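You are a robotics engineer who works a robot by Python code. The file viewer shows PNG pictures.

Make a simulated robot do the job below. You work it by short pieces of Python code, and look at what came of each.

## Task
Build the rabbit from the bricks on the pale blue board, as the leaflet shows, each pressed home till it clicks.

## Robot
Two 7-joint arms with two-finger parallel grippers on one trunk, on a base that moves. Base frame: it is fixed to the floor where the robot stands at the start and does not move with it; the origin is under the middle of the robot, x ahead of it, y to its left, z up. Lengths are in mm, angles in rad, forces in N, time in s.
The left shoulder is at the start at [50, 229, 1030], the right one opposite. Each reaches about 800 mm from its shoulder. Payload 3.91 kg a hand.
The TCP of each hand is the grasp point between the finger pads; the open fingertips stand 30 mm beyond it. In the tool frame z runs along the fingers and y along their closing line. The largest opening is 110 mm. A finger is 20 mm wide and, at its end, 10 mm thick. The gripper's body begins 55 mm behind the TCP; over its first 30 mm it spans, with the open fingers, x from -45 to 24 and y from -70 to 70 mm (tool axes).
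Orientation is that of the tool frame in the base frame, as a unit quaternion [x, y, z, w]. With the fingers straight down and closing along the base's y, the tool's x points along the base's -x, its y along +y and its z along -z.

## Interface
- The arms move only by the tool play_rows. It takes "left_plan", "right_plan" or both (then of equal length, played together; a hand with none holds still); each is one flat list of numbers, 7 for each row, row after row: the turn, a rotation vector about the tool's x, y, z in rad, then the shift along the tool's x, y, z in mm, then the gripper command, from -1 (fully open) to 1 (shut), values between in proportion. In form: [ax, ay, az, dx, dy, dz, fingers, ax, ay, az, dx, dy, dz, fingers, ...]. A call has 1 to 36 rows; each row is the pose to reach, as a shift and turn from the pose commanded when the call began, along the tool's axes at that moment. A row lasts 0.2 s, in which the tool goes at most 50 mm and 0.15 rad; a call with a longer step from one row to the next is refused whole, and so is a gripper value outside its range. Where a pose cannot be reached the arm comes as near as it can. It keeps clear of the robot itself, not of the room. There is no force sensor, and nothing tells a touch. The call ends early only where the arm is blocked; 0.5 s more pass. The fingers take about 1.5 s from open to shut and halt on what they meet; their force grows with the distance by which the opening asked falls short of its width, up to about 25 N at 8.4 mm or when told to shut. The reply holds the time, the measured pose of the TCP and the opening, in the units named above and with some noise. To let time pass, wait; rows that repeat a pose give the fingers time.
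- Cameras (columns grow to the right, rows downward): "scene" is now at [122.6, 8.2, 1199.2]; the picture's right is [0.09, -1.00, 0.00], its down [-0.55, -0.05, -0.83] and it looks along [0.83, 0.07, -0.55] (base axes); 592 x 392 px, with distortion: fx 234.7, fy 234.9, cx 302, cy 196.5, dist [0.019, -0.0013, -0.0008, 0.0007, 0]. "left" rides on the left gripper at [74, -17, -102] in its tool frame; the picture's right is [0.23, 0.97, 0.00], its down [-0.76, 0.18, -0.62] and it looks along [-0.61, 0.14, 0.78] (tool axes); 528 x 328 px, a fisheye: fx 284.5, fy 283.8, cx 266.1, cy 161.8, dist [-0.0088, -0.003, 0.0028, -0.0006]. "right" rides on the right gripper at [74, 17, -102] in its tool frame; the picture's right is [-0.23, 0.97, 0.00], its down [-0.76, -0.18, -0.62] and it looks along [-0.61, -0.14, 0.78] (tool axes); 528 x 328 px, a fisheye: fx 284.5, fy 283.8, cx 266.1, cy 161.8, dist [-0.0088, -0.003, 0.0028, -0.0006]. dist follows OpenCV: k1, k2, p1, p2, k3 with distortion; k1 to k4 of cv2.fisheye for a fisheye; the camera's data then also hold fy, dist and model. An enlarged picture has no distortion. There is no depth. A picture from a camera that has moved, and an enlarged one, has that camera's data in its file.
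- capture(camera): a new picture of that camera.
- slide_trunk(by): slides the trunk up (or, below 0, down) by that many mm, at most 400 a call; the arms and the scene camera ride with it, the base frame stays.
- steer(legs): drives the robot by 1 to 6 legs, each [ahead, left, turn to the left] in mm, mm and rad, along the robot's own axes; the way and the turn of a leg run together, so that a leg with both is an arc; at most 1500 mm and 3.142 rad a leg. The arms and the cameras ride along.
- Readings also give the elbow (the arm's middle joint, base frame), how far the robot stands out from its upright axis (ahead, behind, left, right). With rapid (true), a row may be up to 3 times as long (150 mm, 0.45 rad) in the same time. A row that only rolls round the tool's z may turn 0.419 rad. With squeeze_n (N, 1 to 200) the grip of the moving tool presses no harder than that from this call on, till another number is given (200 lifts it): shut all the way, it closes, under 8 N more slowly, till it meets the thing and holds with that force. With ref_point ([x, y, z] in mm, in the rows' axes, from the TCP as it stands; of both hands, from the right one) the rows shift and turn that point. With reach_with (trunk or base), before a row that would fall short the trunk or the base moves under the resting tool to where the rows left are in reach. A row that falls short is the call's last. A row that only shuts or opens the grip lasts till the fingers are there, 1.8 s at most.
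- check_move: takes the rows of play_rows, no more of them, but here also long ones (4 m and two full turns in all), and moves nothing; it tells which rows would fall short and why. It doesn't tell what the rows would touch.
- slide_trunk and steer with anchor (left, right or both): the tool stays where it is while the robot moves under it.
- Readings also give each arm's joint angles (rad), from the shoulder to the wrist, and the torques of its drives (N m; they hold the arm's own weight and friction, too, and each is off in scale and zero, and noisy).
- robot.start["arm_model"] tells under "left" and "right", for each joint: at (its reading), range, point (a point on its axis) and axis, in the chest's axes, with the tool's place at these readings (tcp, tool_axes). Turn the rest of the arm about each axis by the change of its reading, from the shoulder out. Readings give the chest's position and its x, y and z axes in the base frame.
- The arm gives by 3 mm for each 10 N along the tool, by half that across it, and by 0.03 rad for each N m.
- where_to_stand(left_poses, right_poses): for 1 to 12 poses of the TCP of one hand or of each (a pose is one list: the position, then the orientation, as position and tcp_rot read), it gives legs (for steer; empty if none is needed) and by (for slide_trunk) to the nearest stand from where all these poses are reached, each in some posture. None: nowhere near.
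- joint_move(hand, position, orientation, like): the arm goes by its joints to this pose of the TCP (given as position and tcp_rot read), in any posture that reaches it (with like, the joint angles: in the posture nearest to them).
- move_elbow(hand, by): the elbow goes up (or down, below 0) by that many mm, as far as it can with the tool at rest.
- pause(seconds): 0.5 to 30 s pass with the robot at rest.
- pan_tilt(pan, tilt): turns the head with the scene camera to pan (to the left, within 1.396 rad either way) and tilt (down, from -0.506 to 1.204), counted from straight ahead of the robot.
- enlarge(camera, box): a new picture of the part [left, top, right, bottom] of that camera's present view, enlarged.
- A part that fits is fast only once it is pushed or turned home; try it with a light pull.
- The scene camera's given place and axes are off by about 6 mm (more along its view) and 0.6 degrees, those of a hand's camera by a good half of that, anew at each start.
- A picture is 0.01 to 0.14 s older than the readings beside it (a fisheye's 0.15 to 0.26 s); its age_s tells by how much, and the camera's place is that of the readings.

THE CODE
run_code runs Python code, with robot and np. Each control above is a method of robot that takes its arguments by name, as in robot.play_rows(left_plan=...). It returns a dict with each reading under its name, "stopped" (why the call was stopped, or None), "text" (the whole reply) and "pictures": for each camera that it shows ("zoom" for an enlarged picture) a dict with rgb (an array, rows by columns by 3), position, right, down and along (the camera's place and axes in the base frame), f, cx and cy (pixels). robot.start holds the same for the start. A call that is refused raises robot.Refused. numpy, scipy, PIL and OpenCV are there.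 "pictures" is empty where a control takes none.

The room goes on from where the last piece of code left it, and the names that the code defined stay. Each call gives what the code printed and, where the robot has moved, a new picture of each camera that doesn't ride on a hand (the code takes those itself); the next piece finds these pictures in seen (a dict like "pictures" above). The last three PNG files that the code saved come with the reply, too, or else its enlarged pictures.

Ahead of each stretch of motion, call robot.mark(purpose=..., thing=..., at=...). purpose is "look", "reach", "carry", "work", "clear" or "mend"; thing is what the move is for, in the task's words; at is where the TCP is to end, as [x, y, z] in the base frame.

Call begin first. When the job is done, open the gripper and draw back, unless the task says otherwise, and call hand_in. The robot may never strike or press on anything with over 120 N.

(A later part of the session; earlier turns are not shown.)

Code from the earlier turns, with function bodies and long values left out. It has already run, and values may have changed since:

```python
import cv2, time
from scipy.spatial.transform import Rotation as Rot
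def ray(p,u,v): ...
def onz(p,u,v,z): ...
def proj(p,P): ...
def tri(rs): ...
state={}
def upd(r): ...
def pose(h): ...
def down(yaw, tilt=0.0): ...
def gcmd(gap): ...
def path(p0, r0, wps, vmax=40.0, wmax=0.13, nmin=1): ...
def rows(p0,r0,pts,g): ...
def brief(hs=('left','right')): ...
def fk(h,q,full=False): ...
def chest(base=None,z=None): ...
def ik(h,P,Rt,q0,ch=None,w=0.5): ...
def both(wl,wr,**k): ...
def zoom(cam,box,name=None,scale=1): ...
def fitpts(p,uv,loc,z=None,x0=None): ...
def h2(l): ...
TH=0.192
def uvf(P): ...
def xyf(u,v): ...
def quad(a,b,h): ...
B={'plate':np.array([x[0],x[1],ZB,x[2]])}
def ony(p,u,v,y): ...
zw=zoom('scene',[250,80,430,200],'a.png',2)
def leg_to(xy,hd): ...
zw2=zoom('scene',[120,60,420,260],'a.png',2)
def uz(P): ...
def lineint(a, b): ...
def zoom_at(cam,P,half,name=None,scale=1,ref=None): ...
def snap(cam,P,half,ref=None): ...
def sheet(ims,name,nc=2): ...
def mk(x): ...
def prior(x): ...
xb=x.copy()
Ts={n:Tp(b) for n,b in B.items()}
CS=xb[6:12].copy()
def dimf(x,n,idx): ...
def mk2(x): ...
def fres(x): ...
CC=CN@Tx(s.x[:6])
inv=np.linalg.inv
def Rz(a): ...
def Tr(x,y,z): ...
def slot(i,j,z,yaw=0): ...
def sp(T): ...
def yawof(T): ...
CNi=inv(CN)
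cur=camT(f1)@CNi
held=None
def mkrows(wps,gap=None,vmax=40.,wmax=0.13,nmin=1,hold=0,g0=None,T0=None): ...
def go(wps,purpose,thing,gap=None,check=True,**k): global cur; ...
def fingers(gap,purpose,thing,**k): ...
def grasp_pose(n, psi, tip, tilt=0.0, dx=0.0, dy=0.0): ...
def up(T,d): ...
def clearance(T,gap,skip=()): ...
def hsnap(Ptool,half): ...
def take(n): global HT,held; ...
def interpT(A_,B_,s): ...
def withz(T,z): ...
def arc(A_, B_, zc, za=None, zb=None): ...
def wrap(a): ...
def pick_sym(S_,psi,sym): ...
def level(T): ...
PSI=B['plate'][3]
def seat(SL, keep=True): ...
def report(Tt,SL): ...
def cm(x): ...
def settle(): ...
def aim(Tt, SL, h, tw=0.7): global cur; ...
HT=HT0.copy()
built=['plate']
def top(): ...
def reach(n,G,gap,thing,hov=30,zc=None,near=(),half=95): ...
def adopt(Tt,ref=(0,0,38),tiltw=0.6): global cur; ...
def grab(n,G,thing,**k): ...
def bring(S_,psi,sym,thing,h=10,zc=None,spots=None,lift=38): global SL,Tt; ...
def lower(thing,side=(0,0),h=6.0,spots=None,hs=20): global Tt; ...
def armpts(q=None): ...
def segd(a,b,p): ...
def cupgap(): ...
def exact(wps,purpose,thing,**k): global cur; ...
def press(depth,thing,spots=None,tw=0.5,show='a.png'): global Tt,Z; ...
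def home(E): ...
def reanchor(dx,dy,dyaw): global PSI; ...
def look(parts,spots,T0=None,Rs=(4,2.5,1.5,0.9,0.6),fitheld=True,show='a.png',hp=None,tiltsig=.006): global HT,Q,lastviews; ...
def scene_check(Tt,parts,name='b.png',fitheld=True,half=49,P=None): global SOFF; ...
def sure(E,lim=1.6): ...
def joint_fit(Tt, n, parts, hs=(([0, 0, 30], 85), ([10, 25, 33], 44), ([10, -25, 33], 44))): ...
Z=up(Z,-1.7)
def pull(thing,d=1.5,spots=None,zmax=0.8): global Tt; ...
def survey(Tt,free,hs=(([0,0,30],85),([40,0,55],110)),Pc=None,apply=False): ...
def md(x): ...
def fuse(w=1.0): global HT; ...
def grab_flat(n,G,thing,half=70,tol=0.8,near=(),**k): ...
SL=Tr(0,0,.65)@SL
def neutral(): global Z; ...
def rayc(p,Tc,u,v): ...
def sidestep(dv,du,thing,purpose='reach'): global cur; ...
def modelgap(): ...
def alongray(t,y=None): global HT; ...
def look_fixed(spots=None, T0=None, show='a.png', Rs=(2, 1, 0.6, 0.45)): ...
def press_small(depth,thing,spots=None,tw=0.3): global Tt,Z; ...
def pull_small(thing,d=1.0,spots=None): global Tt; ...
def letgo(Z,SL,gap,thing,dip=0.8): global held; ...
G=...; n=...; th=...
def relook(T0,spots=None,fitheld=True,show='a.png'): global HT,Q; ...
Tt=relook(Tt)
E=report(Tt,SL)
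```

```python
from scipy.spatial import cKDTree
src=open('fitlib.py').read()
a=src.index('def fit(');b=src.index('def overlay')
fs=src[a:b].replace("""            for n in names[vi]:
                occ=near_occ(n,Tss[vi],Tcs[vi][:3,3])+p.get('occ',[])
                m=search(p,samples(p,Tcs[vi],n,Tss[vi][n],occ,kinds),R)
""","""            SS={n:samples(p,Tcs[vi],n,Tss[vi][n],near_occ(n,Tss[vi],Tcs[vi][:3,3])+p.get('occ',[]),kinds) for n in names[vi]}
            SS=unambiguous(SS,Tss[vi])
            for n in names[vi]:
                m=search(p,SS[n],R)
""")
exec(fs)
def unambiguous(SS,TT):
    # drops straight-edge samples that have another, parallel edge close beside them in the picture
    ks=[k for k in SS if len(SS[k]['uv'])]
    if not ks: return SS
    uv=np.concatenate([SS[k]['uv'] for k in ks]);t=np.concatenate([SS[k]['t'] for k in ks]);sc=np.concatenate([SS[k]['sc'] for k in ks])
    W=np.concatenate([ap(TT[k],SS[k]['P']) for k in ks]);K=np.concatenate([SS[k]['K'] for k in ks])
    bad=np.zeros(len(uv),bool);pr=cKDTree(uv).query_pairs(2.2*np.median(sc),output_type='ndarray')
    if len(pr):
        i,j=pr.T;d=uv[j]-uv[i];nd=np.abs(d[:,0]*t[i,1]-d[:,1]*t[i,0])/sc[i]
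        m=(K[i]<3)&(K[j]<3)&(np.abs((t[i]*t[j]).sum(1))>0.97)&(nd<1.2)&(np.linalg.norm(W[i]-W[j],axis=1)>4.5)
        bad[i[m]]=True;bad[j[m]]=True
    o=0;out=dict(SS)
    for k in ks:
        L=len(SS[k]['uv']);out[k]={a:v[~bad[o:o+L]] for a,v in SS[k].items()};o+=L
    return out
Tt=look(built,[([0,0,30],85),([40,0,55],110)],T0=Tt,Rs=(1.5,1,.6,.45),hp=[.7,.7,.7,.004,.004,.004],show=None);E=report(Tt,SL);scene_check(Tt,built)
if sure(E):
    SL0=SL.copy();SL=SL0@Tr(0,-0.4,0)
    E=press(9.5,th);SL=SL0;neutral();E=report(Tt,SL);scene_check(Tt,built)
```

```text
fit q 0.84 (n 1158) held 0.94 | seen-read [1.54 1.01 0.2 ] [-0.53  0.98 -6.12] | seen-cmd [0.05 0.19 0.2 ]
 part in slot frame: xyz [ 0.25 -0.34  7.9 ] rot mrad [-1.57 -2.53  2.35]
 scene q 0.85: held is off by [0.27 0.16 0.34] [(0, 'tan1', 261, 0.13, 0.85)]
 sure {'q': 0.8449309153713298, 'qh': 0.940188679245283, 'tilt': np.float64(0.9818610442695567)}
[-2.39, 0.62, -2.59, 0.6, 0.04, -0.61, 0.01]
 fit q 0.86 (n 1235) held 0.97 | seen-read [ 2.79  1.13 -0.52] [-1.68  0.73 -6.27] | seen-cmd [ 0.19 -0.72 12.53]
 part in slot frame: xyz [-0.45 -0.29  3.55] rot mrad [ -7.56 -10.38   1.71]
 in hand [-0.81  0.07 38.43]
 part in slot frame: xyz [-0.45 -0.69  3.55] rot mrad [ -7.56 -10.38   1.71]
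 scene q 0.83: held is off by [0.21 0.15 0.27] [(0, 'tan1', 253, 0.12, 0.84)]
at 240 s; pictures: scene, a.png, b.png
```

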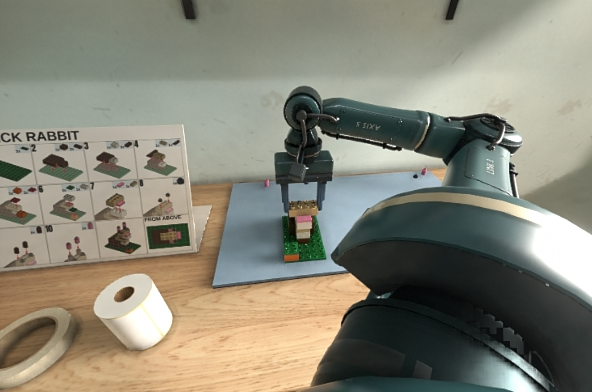

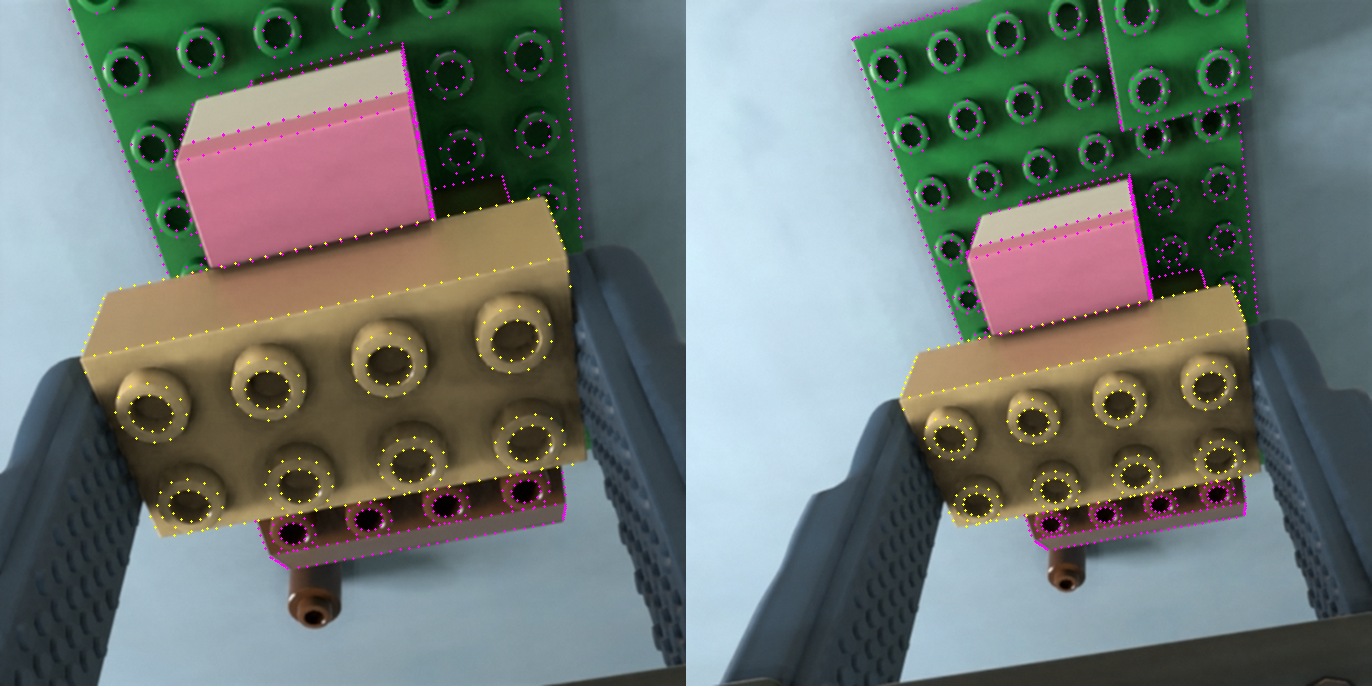

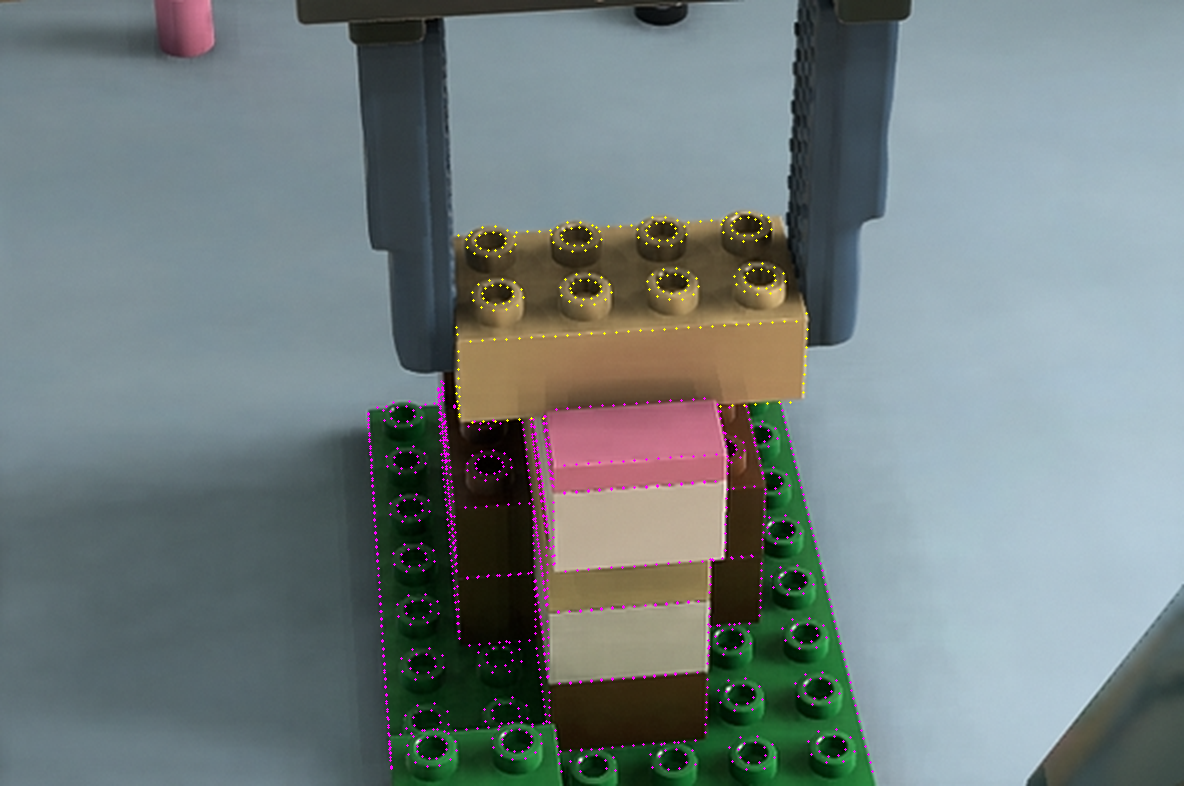

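```python
# Z is now the unloaded pose at the present height
s=SL[:3,:3]@[0.1,0.35,0]
exact([up(Z,-4),up(Z,1.3),Tr(*s)@up(Z,1.5)],'mend',th);settle()
Tt=look(built,[([0,0,30],85),([40,0,55],110)],T0=up(Tt,1.5),Rs=(1.5,1,.6,.45),hp=[.7,.7,.7,.004,.004,.004]);E=report(Tt,SL);scene_check(Tt,built);print(HT[:3,3]);sure(E)
```

```text
fit q 0.83 (n 1165) held 0.94 | seen-read [ 1.49  1.88 -1.82] [-1.29  0.25 -4.61] | seen-cmd [ 0.9  -0.96  0.78]
 part in slot frame: xyz [-0.91 -0.74  5.76] rot mrad [ 0.28 -5.79  2.96]
 scene q 0.84: held is off by [0.24 0.24 0.32] [(0, 'tan1', 259, 0.12, 0.84)]
[-0.91  0.09 38.5 ]
 sure {'q': 0.8331502145922747, 'qh': 0.9401196581196581, 'tilt': np.float64(1.2859855767657724)}
at 241 s; pictures: scene, a.png, b.png
```

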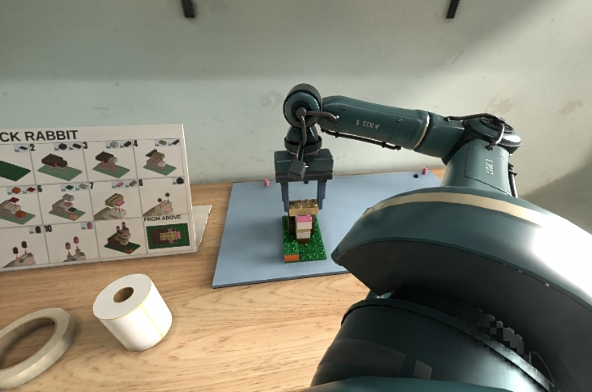

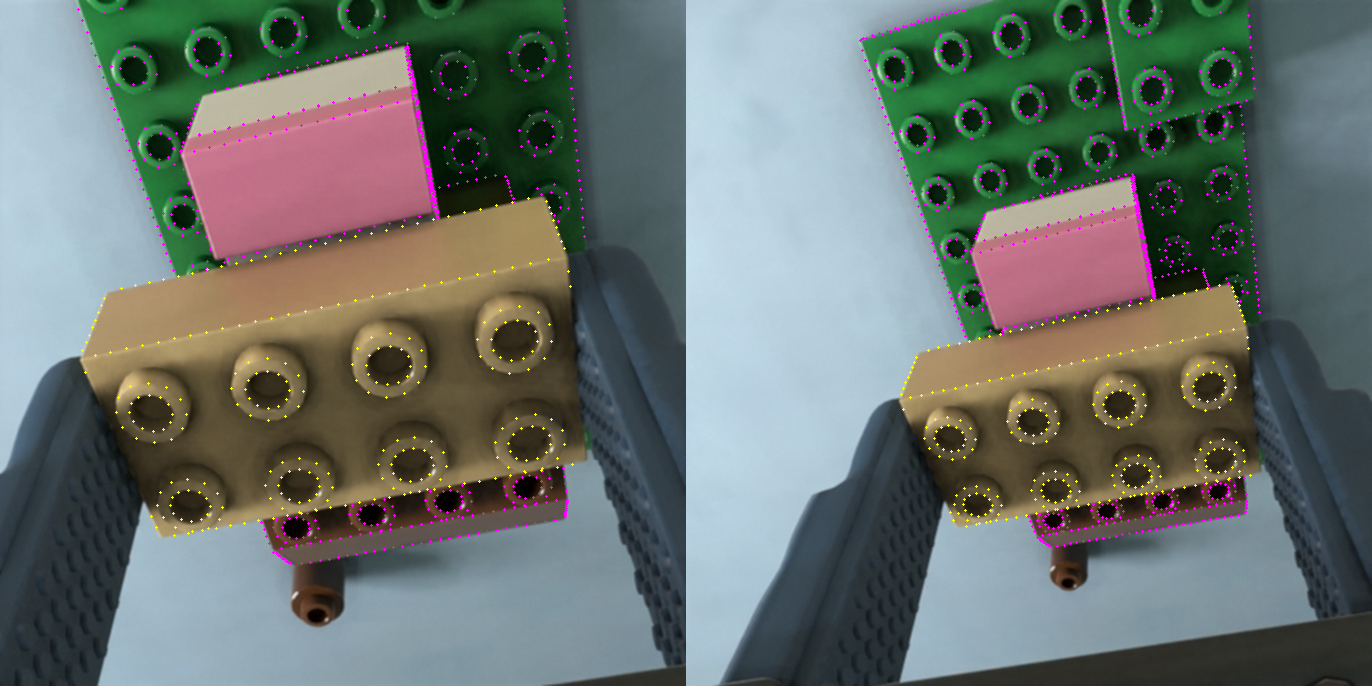

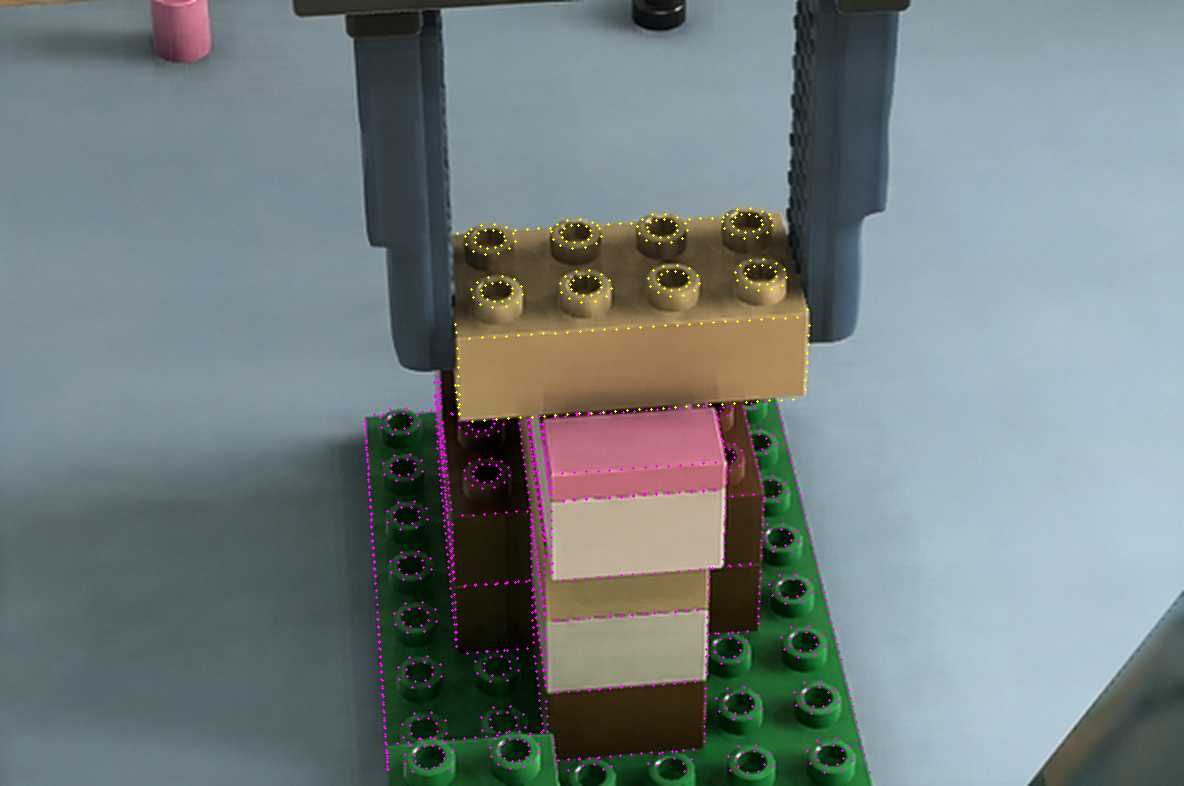

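```python
def centre(thing,h=5.0,bias=(0,0),spots=None,fitheld=True,purpose='carry',tw=0.5):
    global Tt
    H=aim(Tt,SL@Tr(bias[0],bias[1],0),h,tw=tw);exact([H],purpose,thing);settle()
    Tt=look(built,spots or [([0,0,30],85),([40,0,55],110)],T0=cur,Rs=(1.5,1,.6,.45),hp=[.7,.7,.7,.004,.004,.004],fitheld=fitheld);return report(Tt,SL)
E=centre(th,h=5.0,bias=(-.1,-.15),purpose='mend')
if np.linalg.norm(E[:2,3]-[-.1,-.15])<0.55:
    SL0=SL.copy();SL=SL0@Tr(-.1,-0.15,0)
    E=press(9.5,th);SL=SL0;neutral();E=report(Tt,SL)
scene_check(Tt,built);
```

```text
fit q 0.86 (n 1200) held 0.96 | seen-read [1.56 2.   0.03] [-2.9  -0.02 -6.07] | seen-cmd [-0.45  0.75 -0.53]
 part in slot frame: xyz [0.84 0.16 4.49] rot mrad [-0.52 -5.95 -5.11]
 scene q 0.85: held is off by [0.27 0.18 0.35] [(0, 'tan1', 253, 0.14, 0.8)]
at 242 s; pictures: scene, a.png, b.png
```

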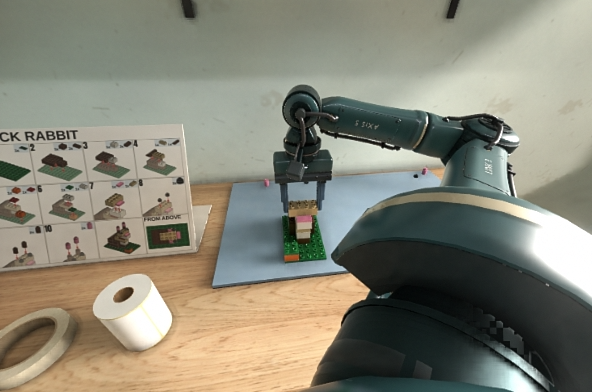

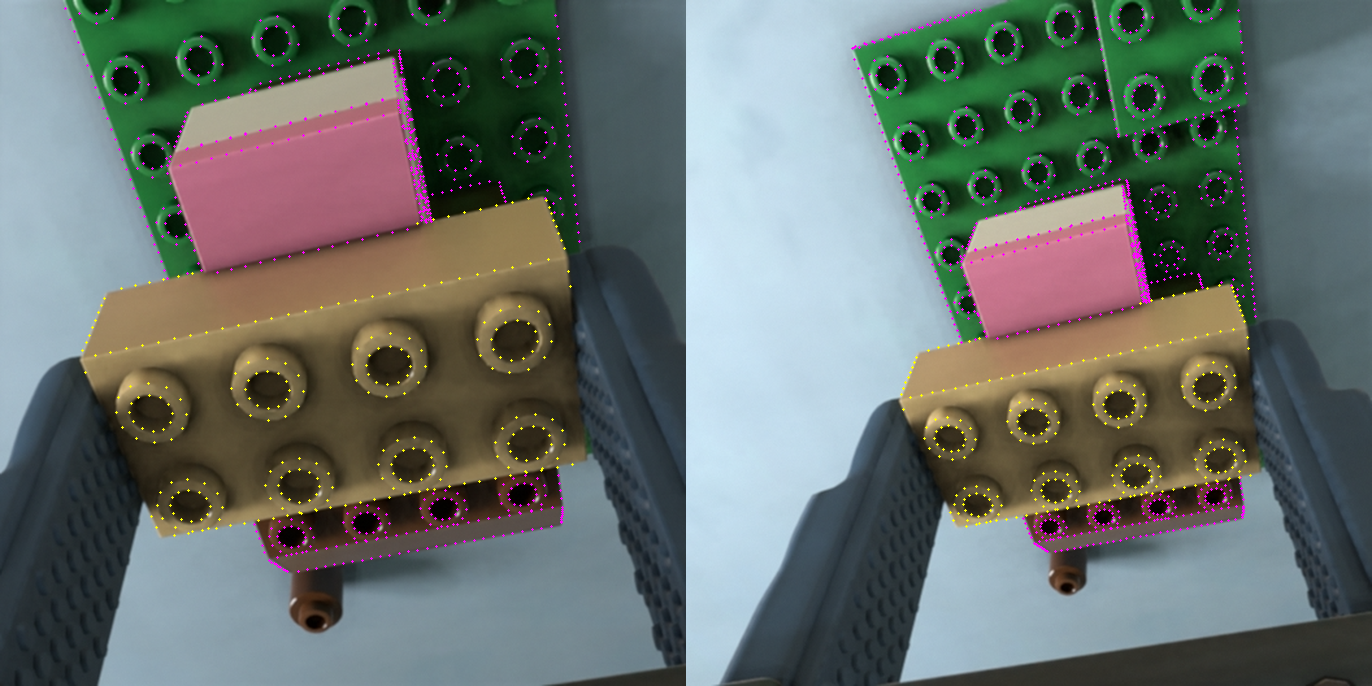

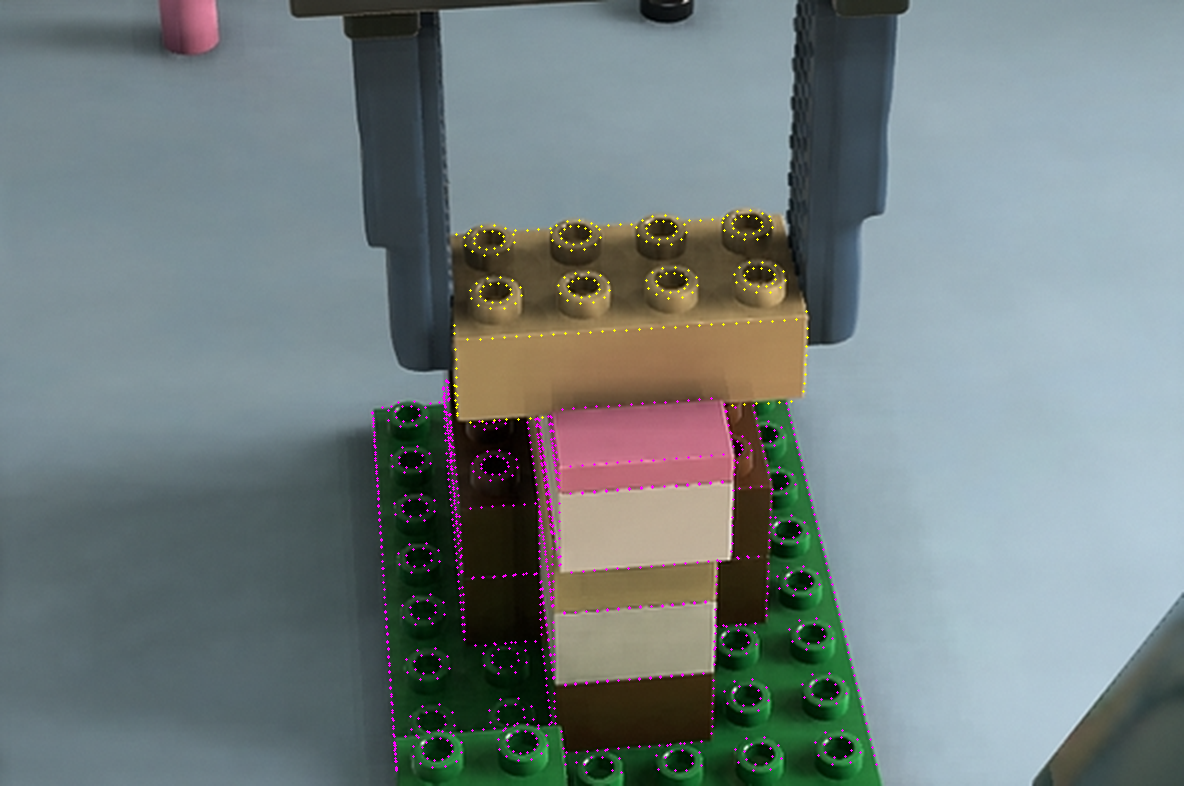

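```python
def aim(Tt,SL,h,tw=0.7,yw=None):
    global cur
    yw=(1 if tw>0 else 0) if yw is None else yw
    Pn=Tt@HT;d=Rot.from_matrix(SL[:3,:3]@Pn[:3,:3].T).as_rotvec()*[tw,tw,yw]
    R=Rot.from_rotvec(d).as_matrix()@Tt[:3,:3];cur=Tt.copy()
    return T4(SL[:3,3]+[0,0,h]-R@HT[:3,3],R)
E=centre(th,h=4.6,bias=(-.1,-.15),purpose='mend',tw=0)
if np.linalg.norm(E[:2,3]-[-.1,-.15])<0.55:
    SL0=SL.copy();SL=SL0@Tr(-.1,-0.15,0)
    E=press(9.5,th,tw=0);SL=SL0;neutral();E=report(Tt,SL)
scene_check(Tt,built);
```

```text
fit q 0.84 (n 1193) held 0.96 | seen-read [ 2.21  2.42 -0.45] [-1.79  0.79 -6.78] | seen-cmd [ 0.68 -0.16 -0.08]
 part in slot frame: xyz [-0.37 -0.79  4.5 ] rot mrad [-0.04 -6.44 -5.39]
 scene q 0.86: held is off by [0.28 0.17 0.36] [(0, 'tan1', 263, 0.13, 0.84)]
at 243 s; pictures: scene, a.png, b.png
```

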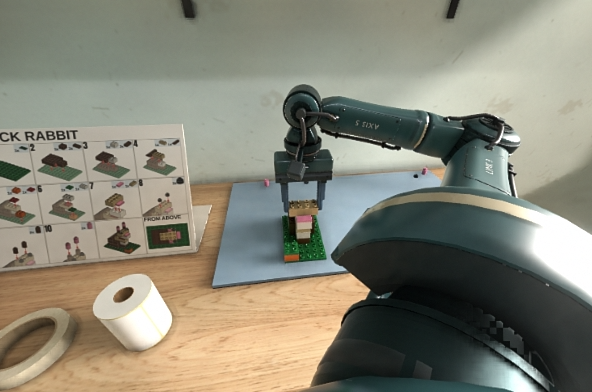

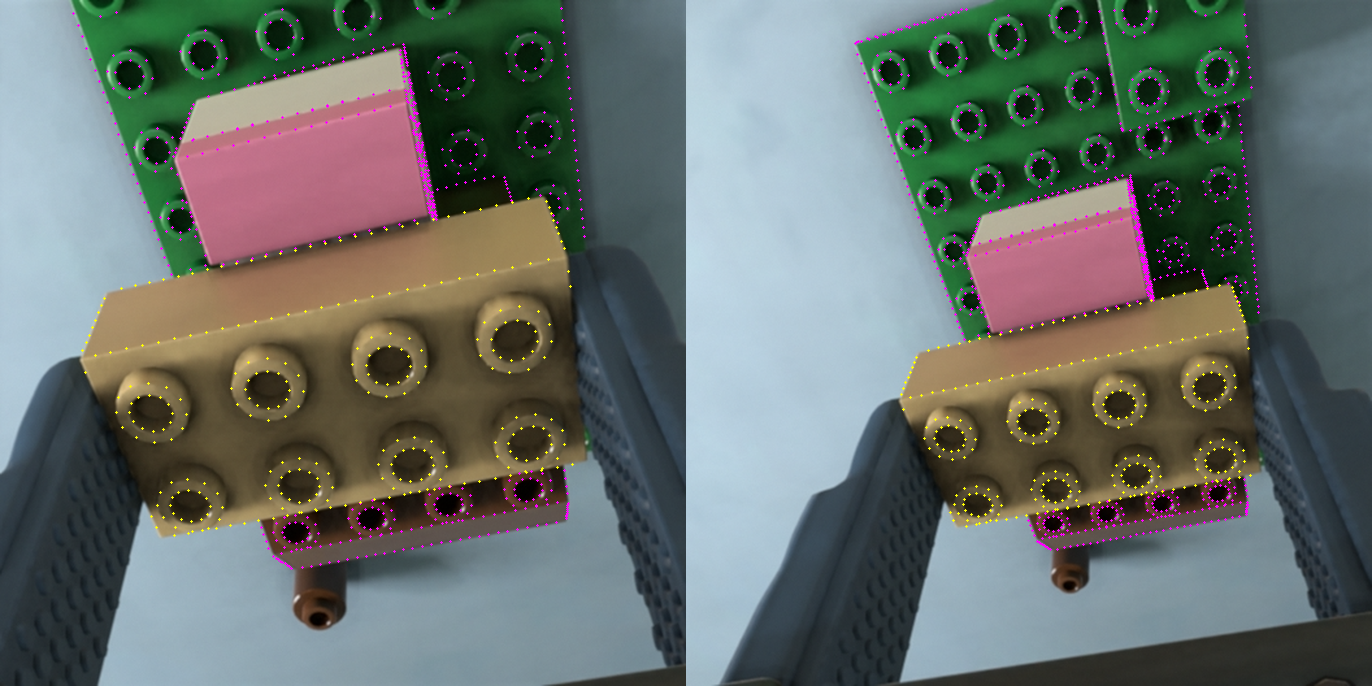

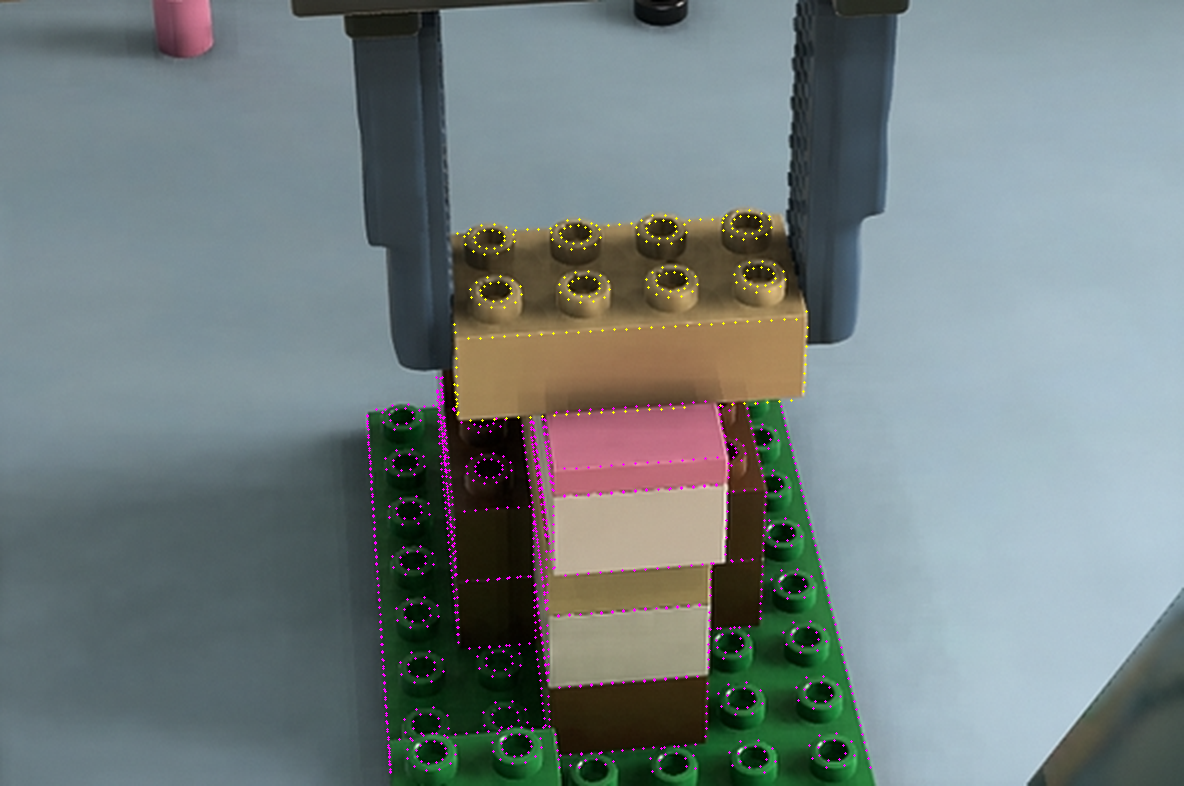

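```python
def touch(thing,h=1.5,bias=(0,0),spots=None,fitheld=True,purpose='work',gain=0.85):
    # light contact, about 6 N, on the way down
    global Tt,Z
    E0=inv(SL)@Tt@HT;b=np.array(bias)+(1-gain)*(E0[:2,3]-bias)
    Z=aim(Tt,SL@Tr(b[0],b[1],0),0,tw=0)
    exact([up(Z,min(E0[2,3],4.6)),up(Z,3.2),up(Z,h)],purpose,thing+' (onto the studs)');settle()
    Tt=look(built,spots or [([0,0,30],85),([40,0,55],110)],T0=up(Z,3),Rs=(1.5,1,.6,.45),hp=[.7,.7,.7,.004,.004,.004],fitheld=fitheld);return report(Tt,SL)
def push(depth,thing,spots=None,fitheld=True,step=3.2):
    global Tt
    h0=cur[2,3]-Z[2,3]
    exact([up(Z,h) for h in np.linspace(h0,-depth,int(np.ceil((depth+h0)/step))+1)[1:]],'work',thing+' (press home)');settle();print(state['right_joint torques'])
    Tt=look(built,spots or [([0,0,30],85),([40,0,55],110)],T0=up(Z,.5),Rs=(2.5,1.5,1,.6,.45),hp=[.7,.7,1,.004,.004,.004],fitheld=fitheld);E=report(Tt,SL);return E
E=touch(th,bias=(-.1,-.15))
if E[2,3]<3.2 or np.linalg.norm(E[:2,3]-[-.1,-.15])<0.35:
    E=push(9.5,th)
scene_check(Tt,built);
```

```text
fit q 0.85 (n 1188) held 0.96 | seen-read [ 0.37  1.56 -0.74] [-2.43  0.29 -8.17] | seen-cmd [-0.09  0.22  1.49]
 part in slot frame: xyz [ 0.17 -0.18  3.02] rot mrad [-0.23 -8.28 -2.33]
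[-0.69, 1.19, -0.57, 0.91, 0.63, -0.34, 0.04]
 fit q 0.85 (n 1254) held 0.95 | seen-read [ 1.81  1.86 -1.02] [-2.66  4.07 -7.21] | seen-cmd [-0.41  0.15  8.96]
 part in slot frame: xyz [ 0.24 -0.11 -0.47] rot mrad [ -7.1  -11.17  -2.74]
 scene q 0.87: held is off by [0.22 0.15 0.28] [(0, 'tan1', 251, 0.13, 0.81)]
at 246 s; pictures: scene, a.png, b.png
```

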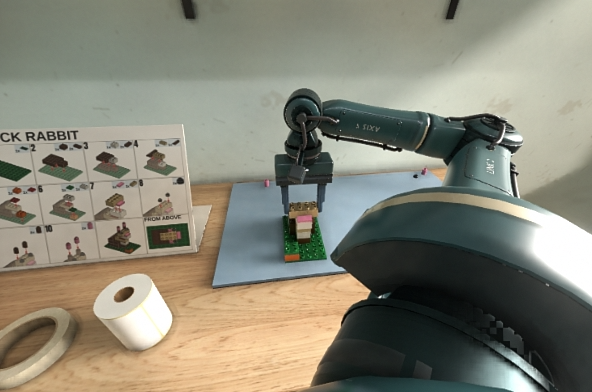

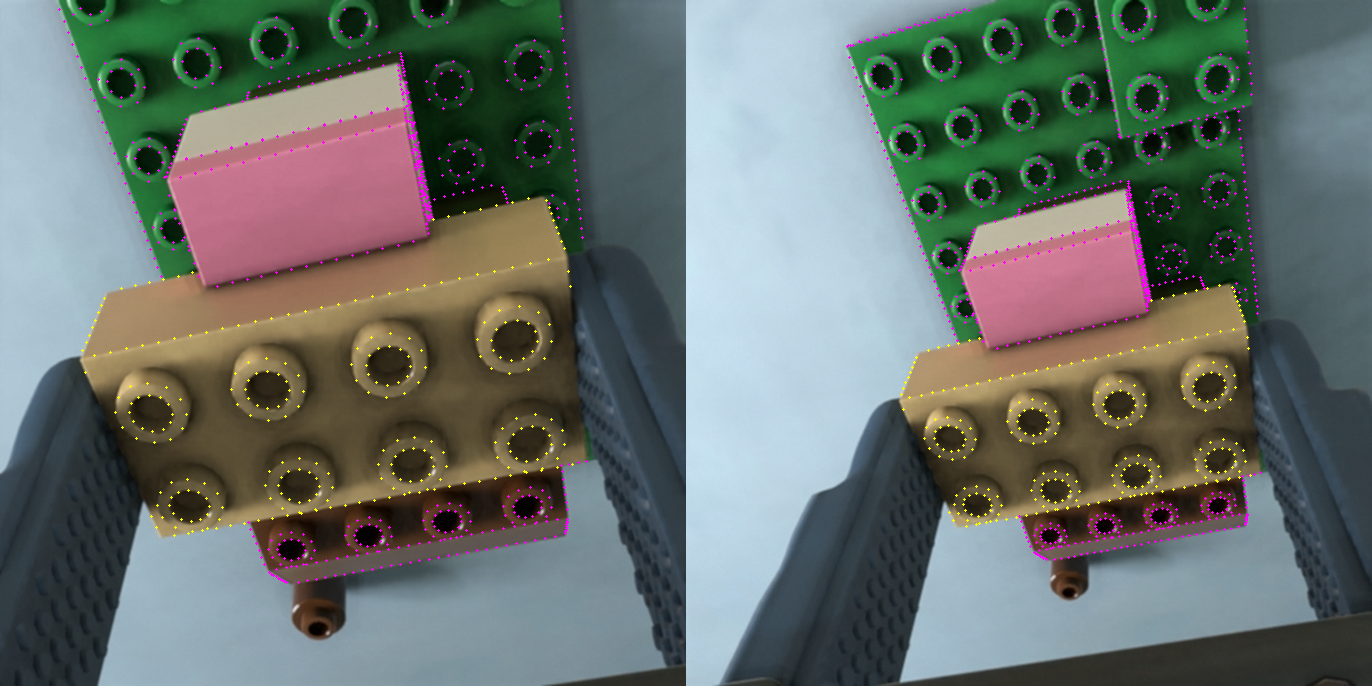

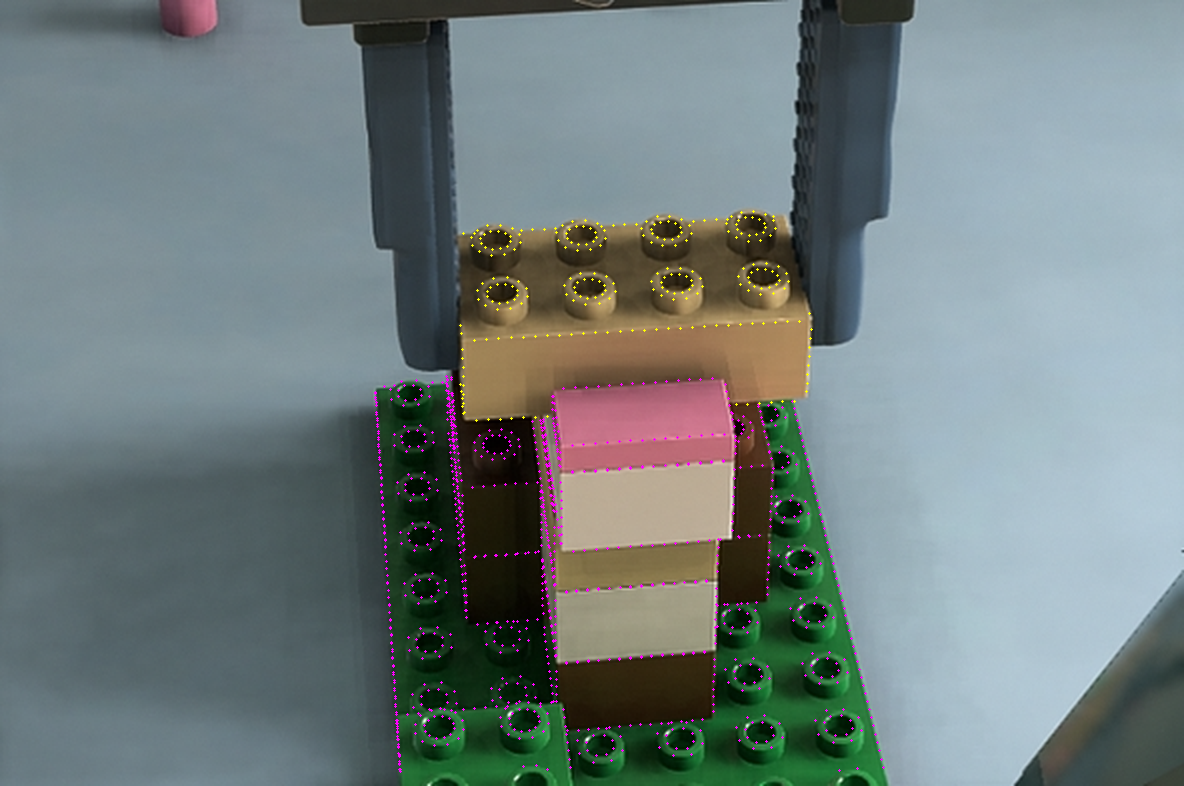

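```python
neutral();ok=pull(th,d=1.3,zmax=1.0)
def wallimg(p,Tc,u,vr=(-560,60),zr=(800,1050)):
    V,Zz=np.meshgrid(np.arange(vr[1],vr[0],-1.5),np.arange(zr[1],zr[0],-1.5));XY=xyf(u+0*V.ravel(),V.ravel())
    uv=pin(p,Tc,np.c_[XY.T,Zz.ravel()]).astype(np.float32)
    g=cv2.remap(p['rgb'].astype(np.float32).mean(2),uv[:,0].reshape(V.shape),uv[:,1].reshape(V.shape),cv2.INTER_LINEAR,borderValue=np.nan)
    return np.clip(cv2.GaussianBlur(g,(0,0),1.5)-cv2.GaussianBlur(g,(0,0),6),-4,4)
out=[]
for u in range(1060,1141,5):
    a=wallimg(zw,camT(zw)@Tx(xb[:6]),u,(-600,-330),(810,960));b=wallimg(zw2,camT(zw2)@Tx(CS),u,(-600,-330),(810,960));m=np.isfinite(a*b)
    out.append((u,round(float(np.corrcoef(a[m],b[m])[0,1]),2)))
print(out)
```

```text
fit q 0.85 (n 1256) held 0.95 | seen-read [ 0.6   3.32 -2.09] [-4.93 -5.54 -9.04] | seen-cmd [-0.27  0.28 -1.27]
 part in slot frame: xyz [ 0.26 -0.14 -0.45] rot mrad [-3.36 -8.78 -1.53]
 HOLDS
[(1060, 0.72), (1065, 0.8), (1070, 0.84), (1075, 0.86), (1080, 0.86), (1085, 0.85), (1090, 0.82), (1095, 0.77), (1100, 0.71), (1105, 0.65), (1110, 0.58), (1115, 0.51), (1120, 0.45), (1125, 0.39), (1130, 0.35), (1135, 0.32), (1140, 0.29)]
at 247 s; pictures: scene, c.png
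```

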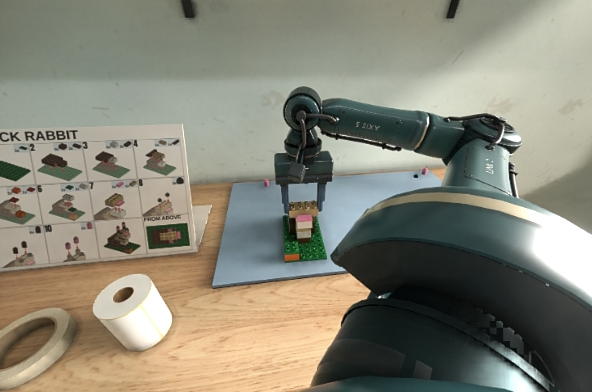

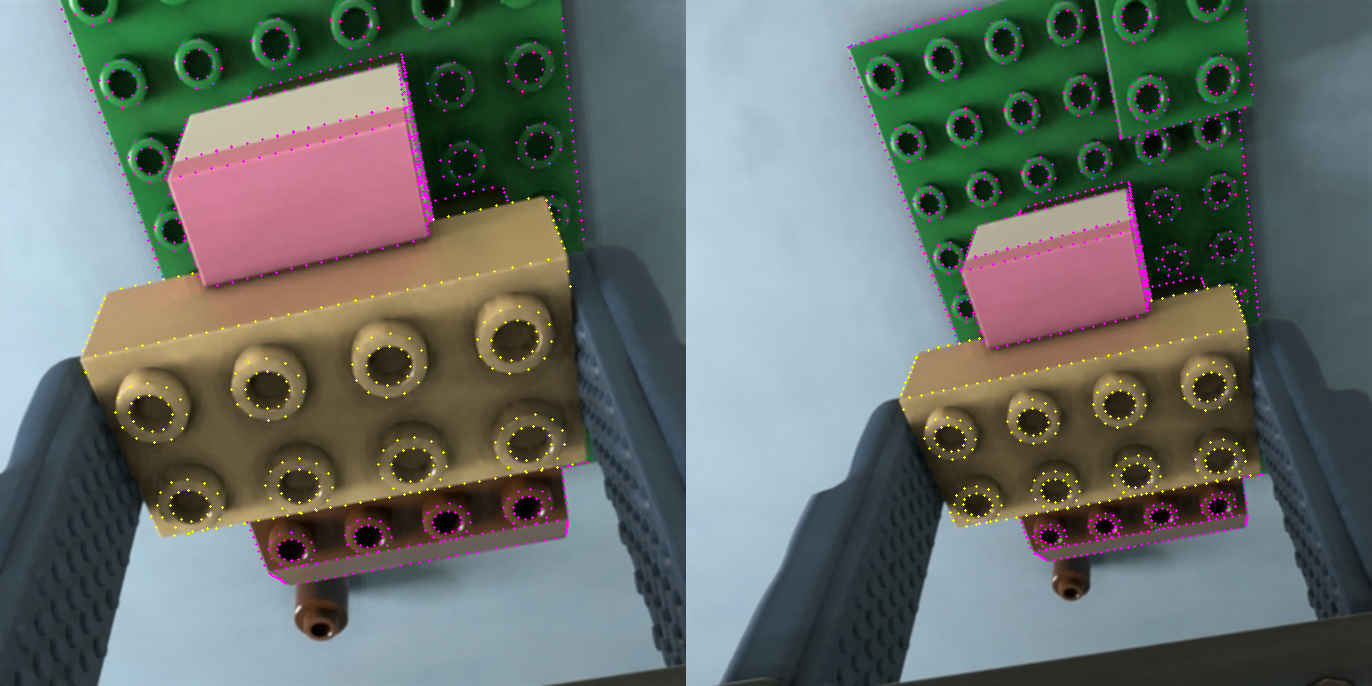

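```python
letgo(Z,SL,74,th)
n='bk1';G=grasp_pose(n,TH-0.3,1.6,dx=5.5);th='black round plate'
Ts[n]=T4(Ts[n][:3,3])
print(' clearance',clearance(G,32,[n]))
go(arc(cur,up(G,18),940),'reach',th,gap=32,g0=3);settle();brief(['right']);print(cupgap(),modelgap())
def look_round(n,spots,zsig=1.0,show='a.png',Rs=(5,3,2,1.2,.7,.5)):
    # hand against one round part lying on the board: orientation from the readings, height held near them
    vs=[hsnap(P,h) for P,h in spots];gap=state['right_finger_gap'];Tread=camT(vs[0])@CNi
    T0=Tr(0,0,-0.4)@Tread
    def model(x):
        T=Tr(*x)@T0
        for p in vs: p['occ']=[(T,handprims(gap))]
        return [T@CC]*len(vs),[Ts]*len(vs)
    x,info=fit(vs,model,np.zeros(3),[[n]]*len(vs),Rs=Rs,prior=lambda x:x/np.array([5,5,zsig])*3)
    Tc,TT=model(x);T=Tr(*x)@T0
    print(' round fit',[i[2:] for i in info],'seen-read',T[:3,3]-Tread[:3,3],'seen-cmd',T[:3,3]-cur[:3,3])
    if show: sheet([overlay(p,Tc[0],Ts,[n],2 if len(vs)==1 else 1.3) for p in vs],show)
    return T
Tt=look_round(n,[([-5,0,45],48)])
```

```text
clearance {}
right [1018.7   29.1  822.1] yaw -0.110 z-axis [0.006, -0.0, -1.0] gap 31.2 q [1.278, 1.133, -1.084, 0.799, -1.817, 1.639, -2.393] elbow [766.0, -132.6, 997.8]
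t 252.1 stopped None base [236.6, -30.9, 1.012] chest z 1029.1 out [527.0, 295.0, 595.0, 677.0]
124 125
 round fit [(89, 0.1, 0.92)] seen-read [ 0.78  0.61 -0.34] seen-cmd [-1.13 -3.22  3.69]
at 252 s; pictures: scene, a.png
```

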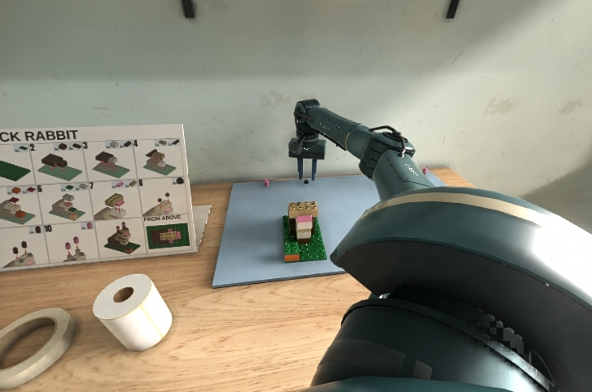

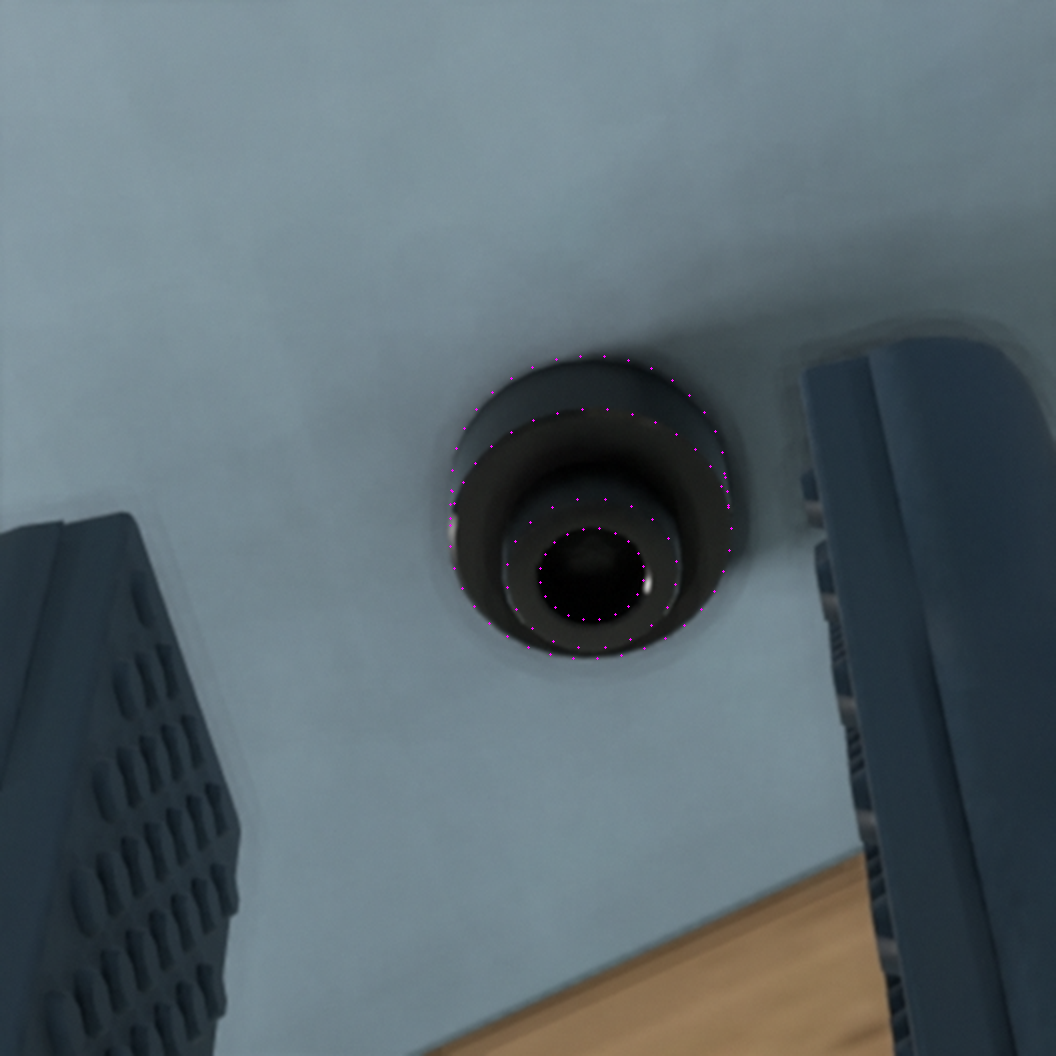

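```python
G=up(G,0.5)
def grab_round(n,G,thing,tol=0.9,wz=0.):
    global Tt
    go([up(G,6),G],'reach',thing,vmax=10);settle()
    Tt=look_round(n,[([-3,0,30],44)],show=None,Rs=(3,2,1.2,.7,.5))
    e=ap(inv(G),ap(Tt,np.array([[0,0,30.]])))[0]-[0,0,30];print(' tips off (tool axes)',e)
    adopt(Tt,ref=(0,0,30),tiltw=0)
    if abs(e[2])>tol or np.abs(e[:2]).max()>1.6: exact([G],'reach',thing)
    fingers(0,'reach',thing);settle();take(n);print(' gap',state['right_finger_gap'],'in hand',HT[:3,3])
def held_fit(sg=(1.5,1,0.7),rs=.015,show='a.png',Rs=(2.5,1.5,1,.6,.45)):
    global HT
    p=hsnap(HT[:3,3]-[0,0,GE[held]['h']*.6],44);gap=state['right_finger_gap'];p['occ']=[(np.eye(4),handprims(gap+1.2,m=0.3))]
    H0=HT.copy();H0[1,3]=-0.05
    def model(x): return [CC],[{held:Tr(*x[:3])@H0@Tx([0,0,0,x[3],x[4],0])}]
    # work in the tool's frame, flipped so that up is +z
    F=T4([0,0,0],Rot.from_euler('x',np.pi));p['occ']=[(F,handprims(gap+1.2,m=0.3))]
    def model2(x): a,b=model(x);return [F@a[0]],[{held:F@b[0][held]}]
    x,info=fit([p],model2,np.zeros(5),[[held]],Rs=Rs,xs=[1,1,1,.02,.02],prior=lambda x:x/np.array(list(sg)+[rs,rs])*2)
    HT=model(x)[1][0][held];print(' held fit',info,HT[:3,3],x[3:]*1000)
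    a,b=model2(x)
    if show: overlay(p,a[0],b[0],[held],2,{held:(255,255,0)}).save(show)
adopt(Tt,ref=(0,0,30),tiltw=0.5)
grab_round(n,G,th);held_fit()
```

```text
seen-cmd rot (base axes, mrad) [-3.45 -3.67 -0.65]
 round fit [(94, 0.11, 0.96)] seen-read [ 1.68  0.59 -0.06] seen-cmd [ 1.25 -0.27 -0.81]
 tips off (tool axes) [-1.41 -0.19  0.81]
 seen-cmd rot (base axes, mrad) [-2.28 -4.46 -1.3 ]
 gap 14.7 in hand [-4.09  0.19 31.29]
 held fit [(0, 'bk1', 76, 0.11, 0.87)] [-4.49 -0.06 31.38] [ 3.32 -0.69]
at 255 s; pictures: scene, a.png
```

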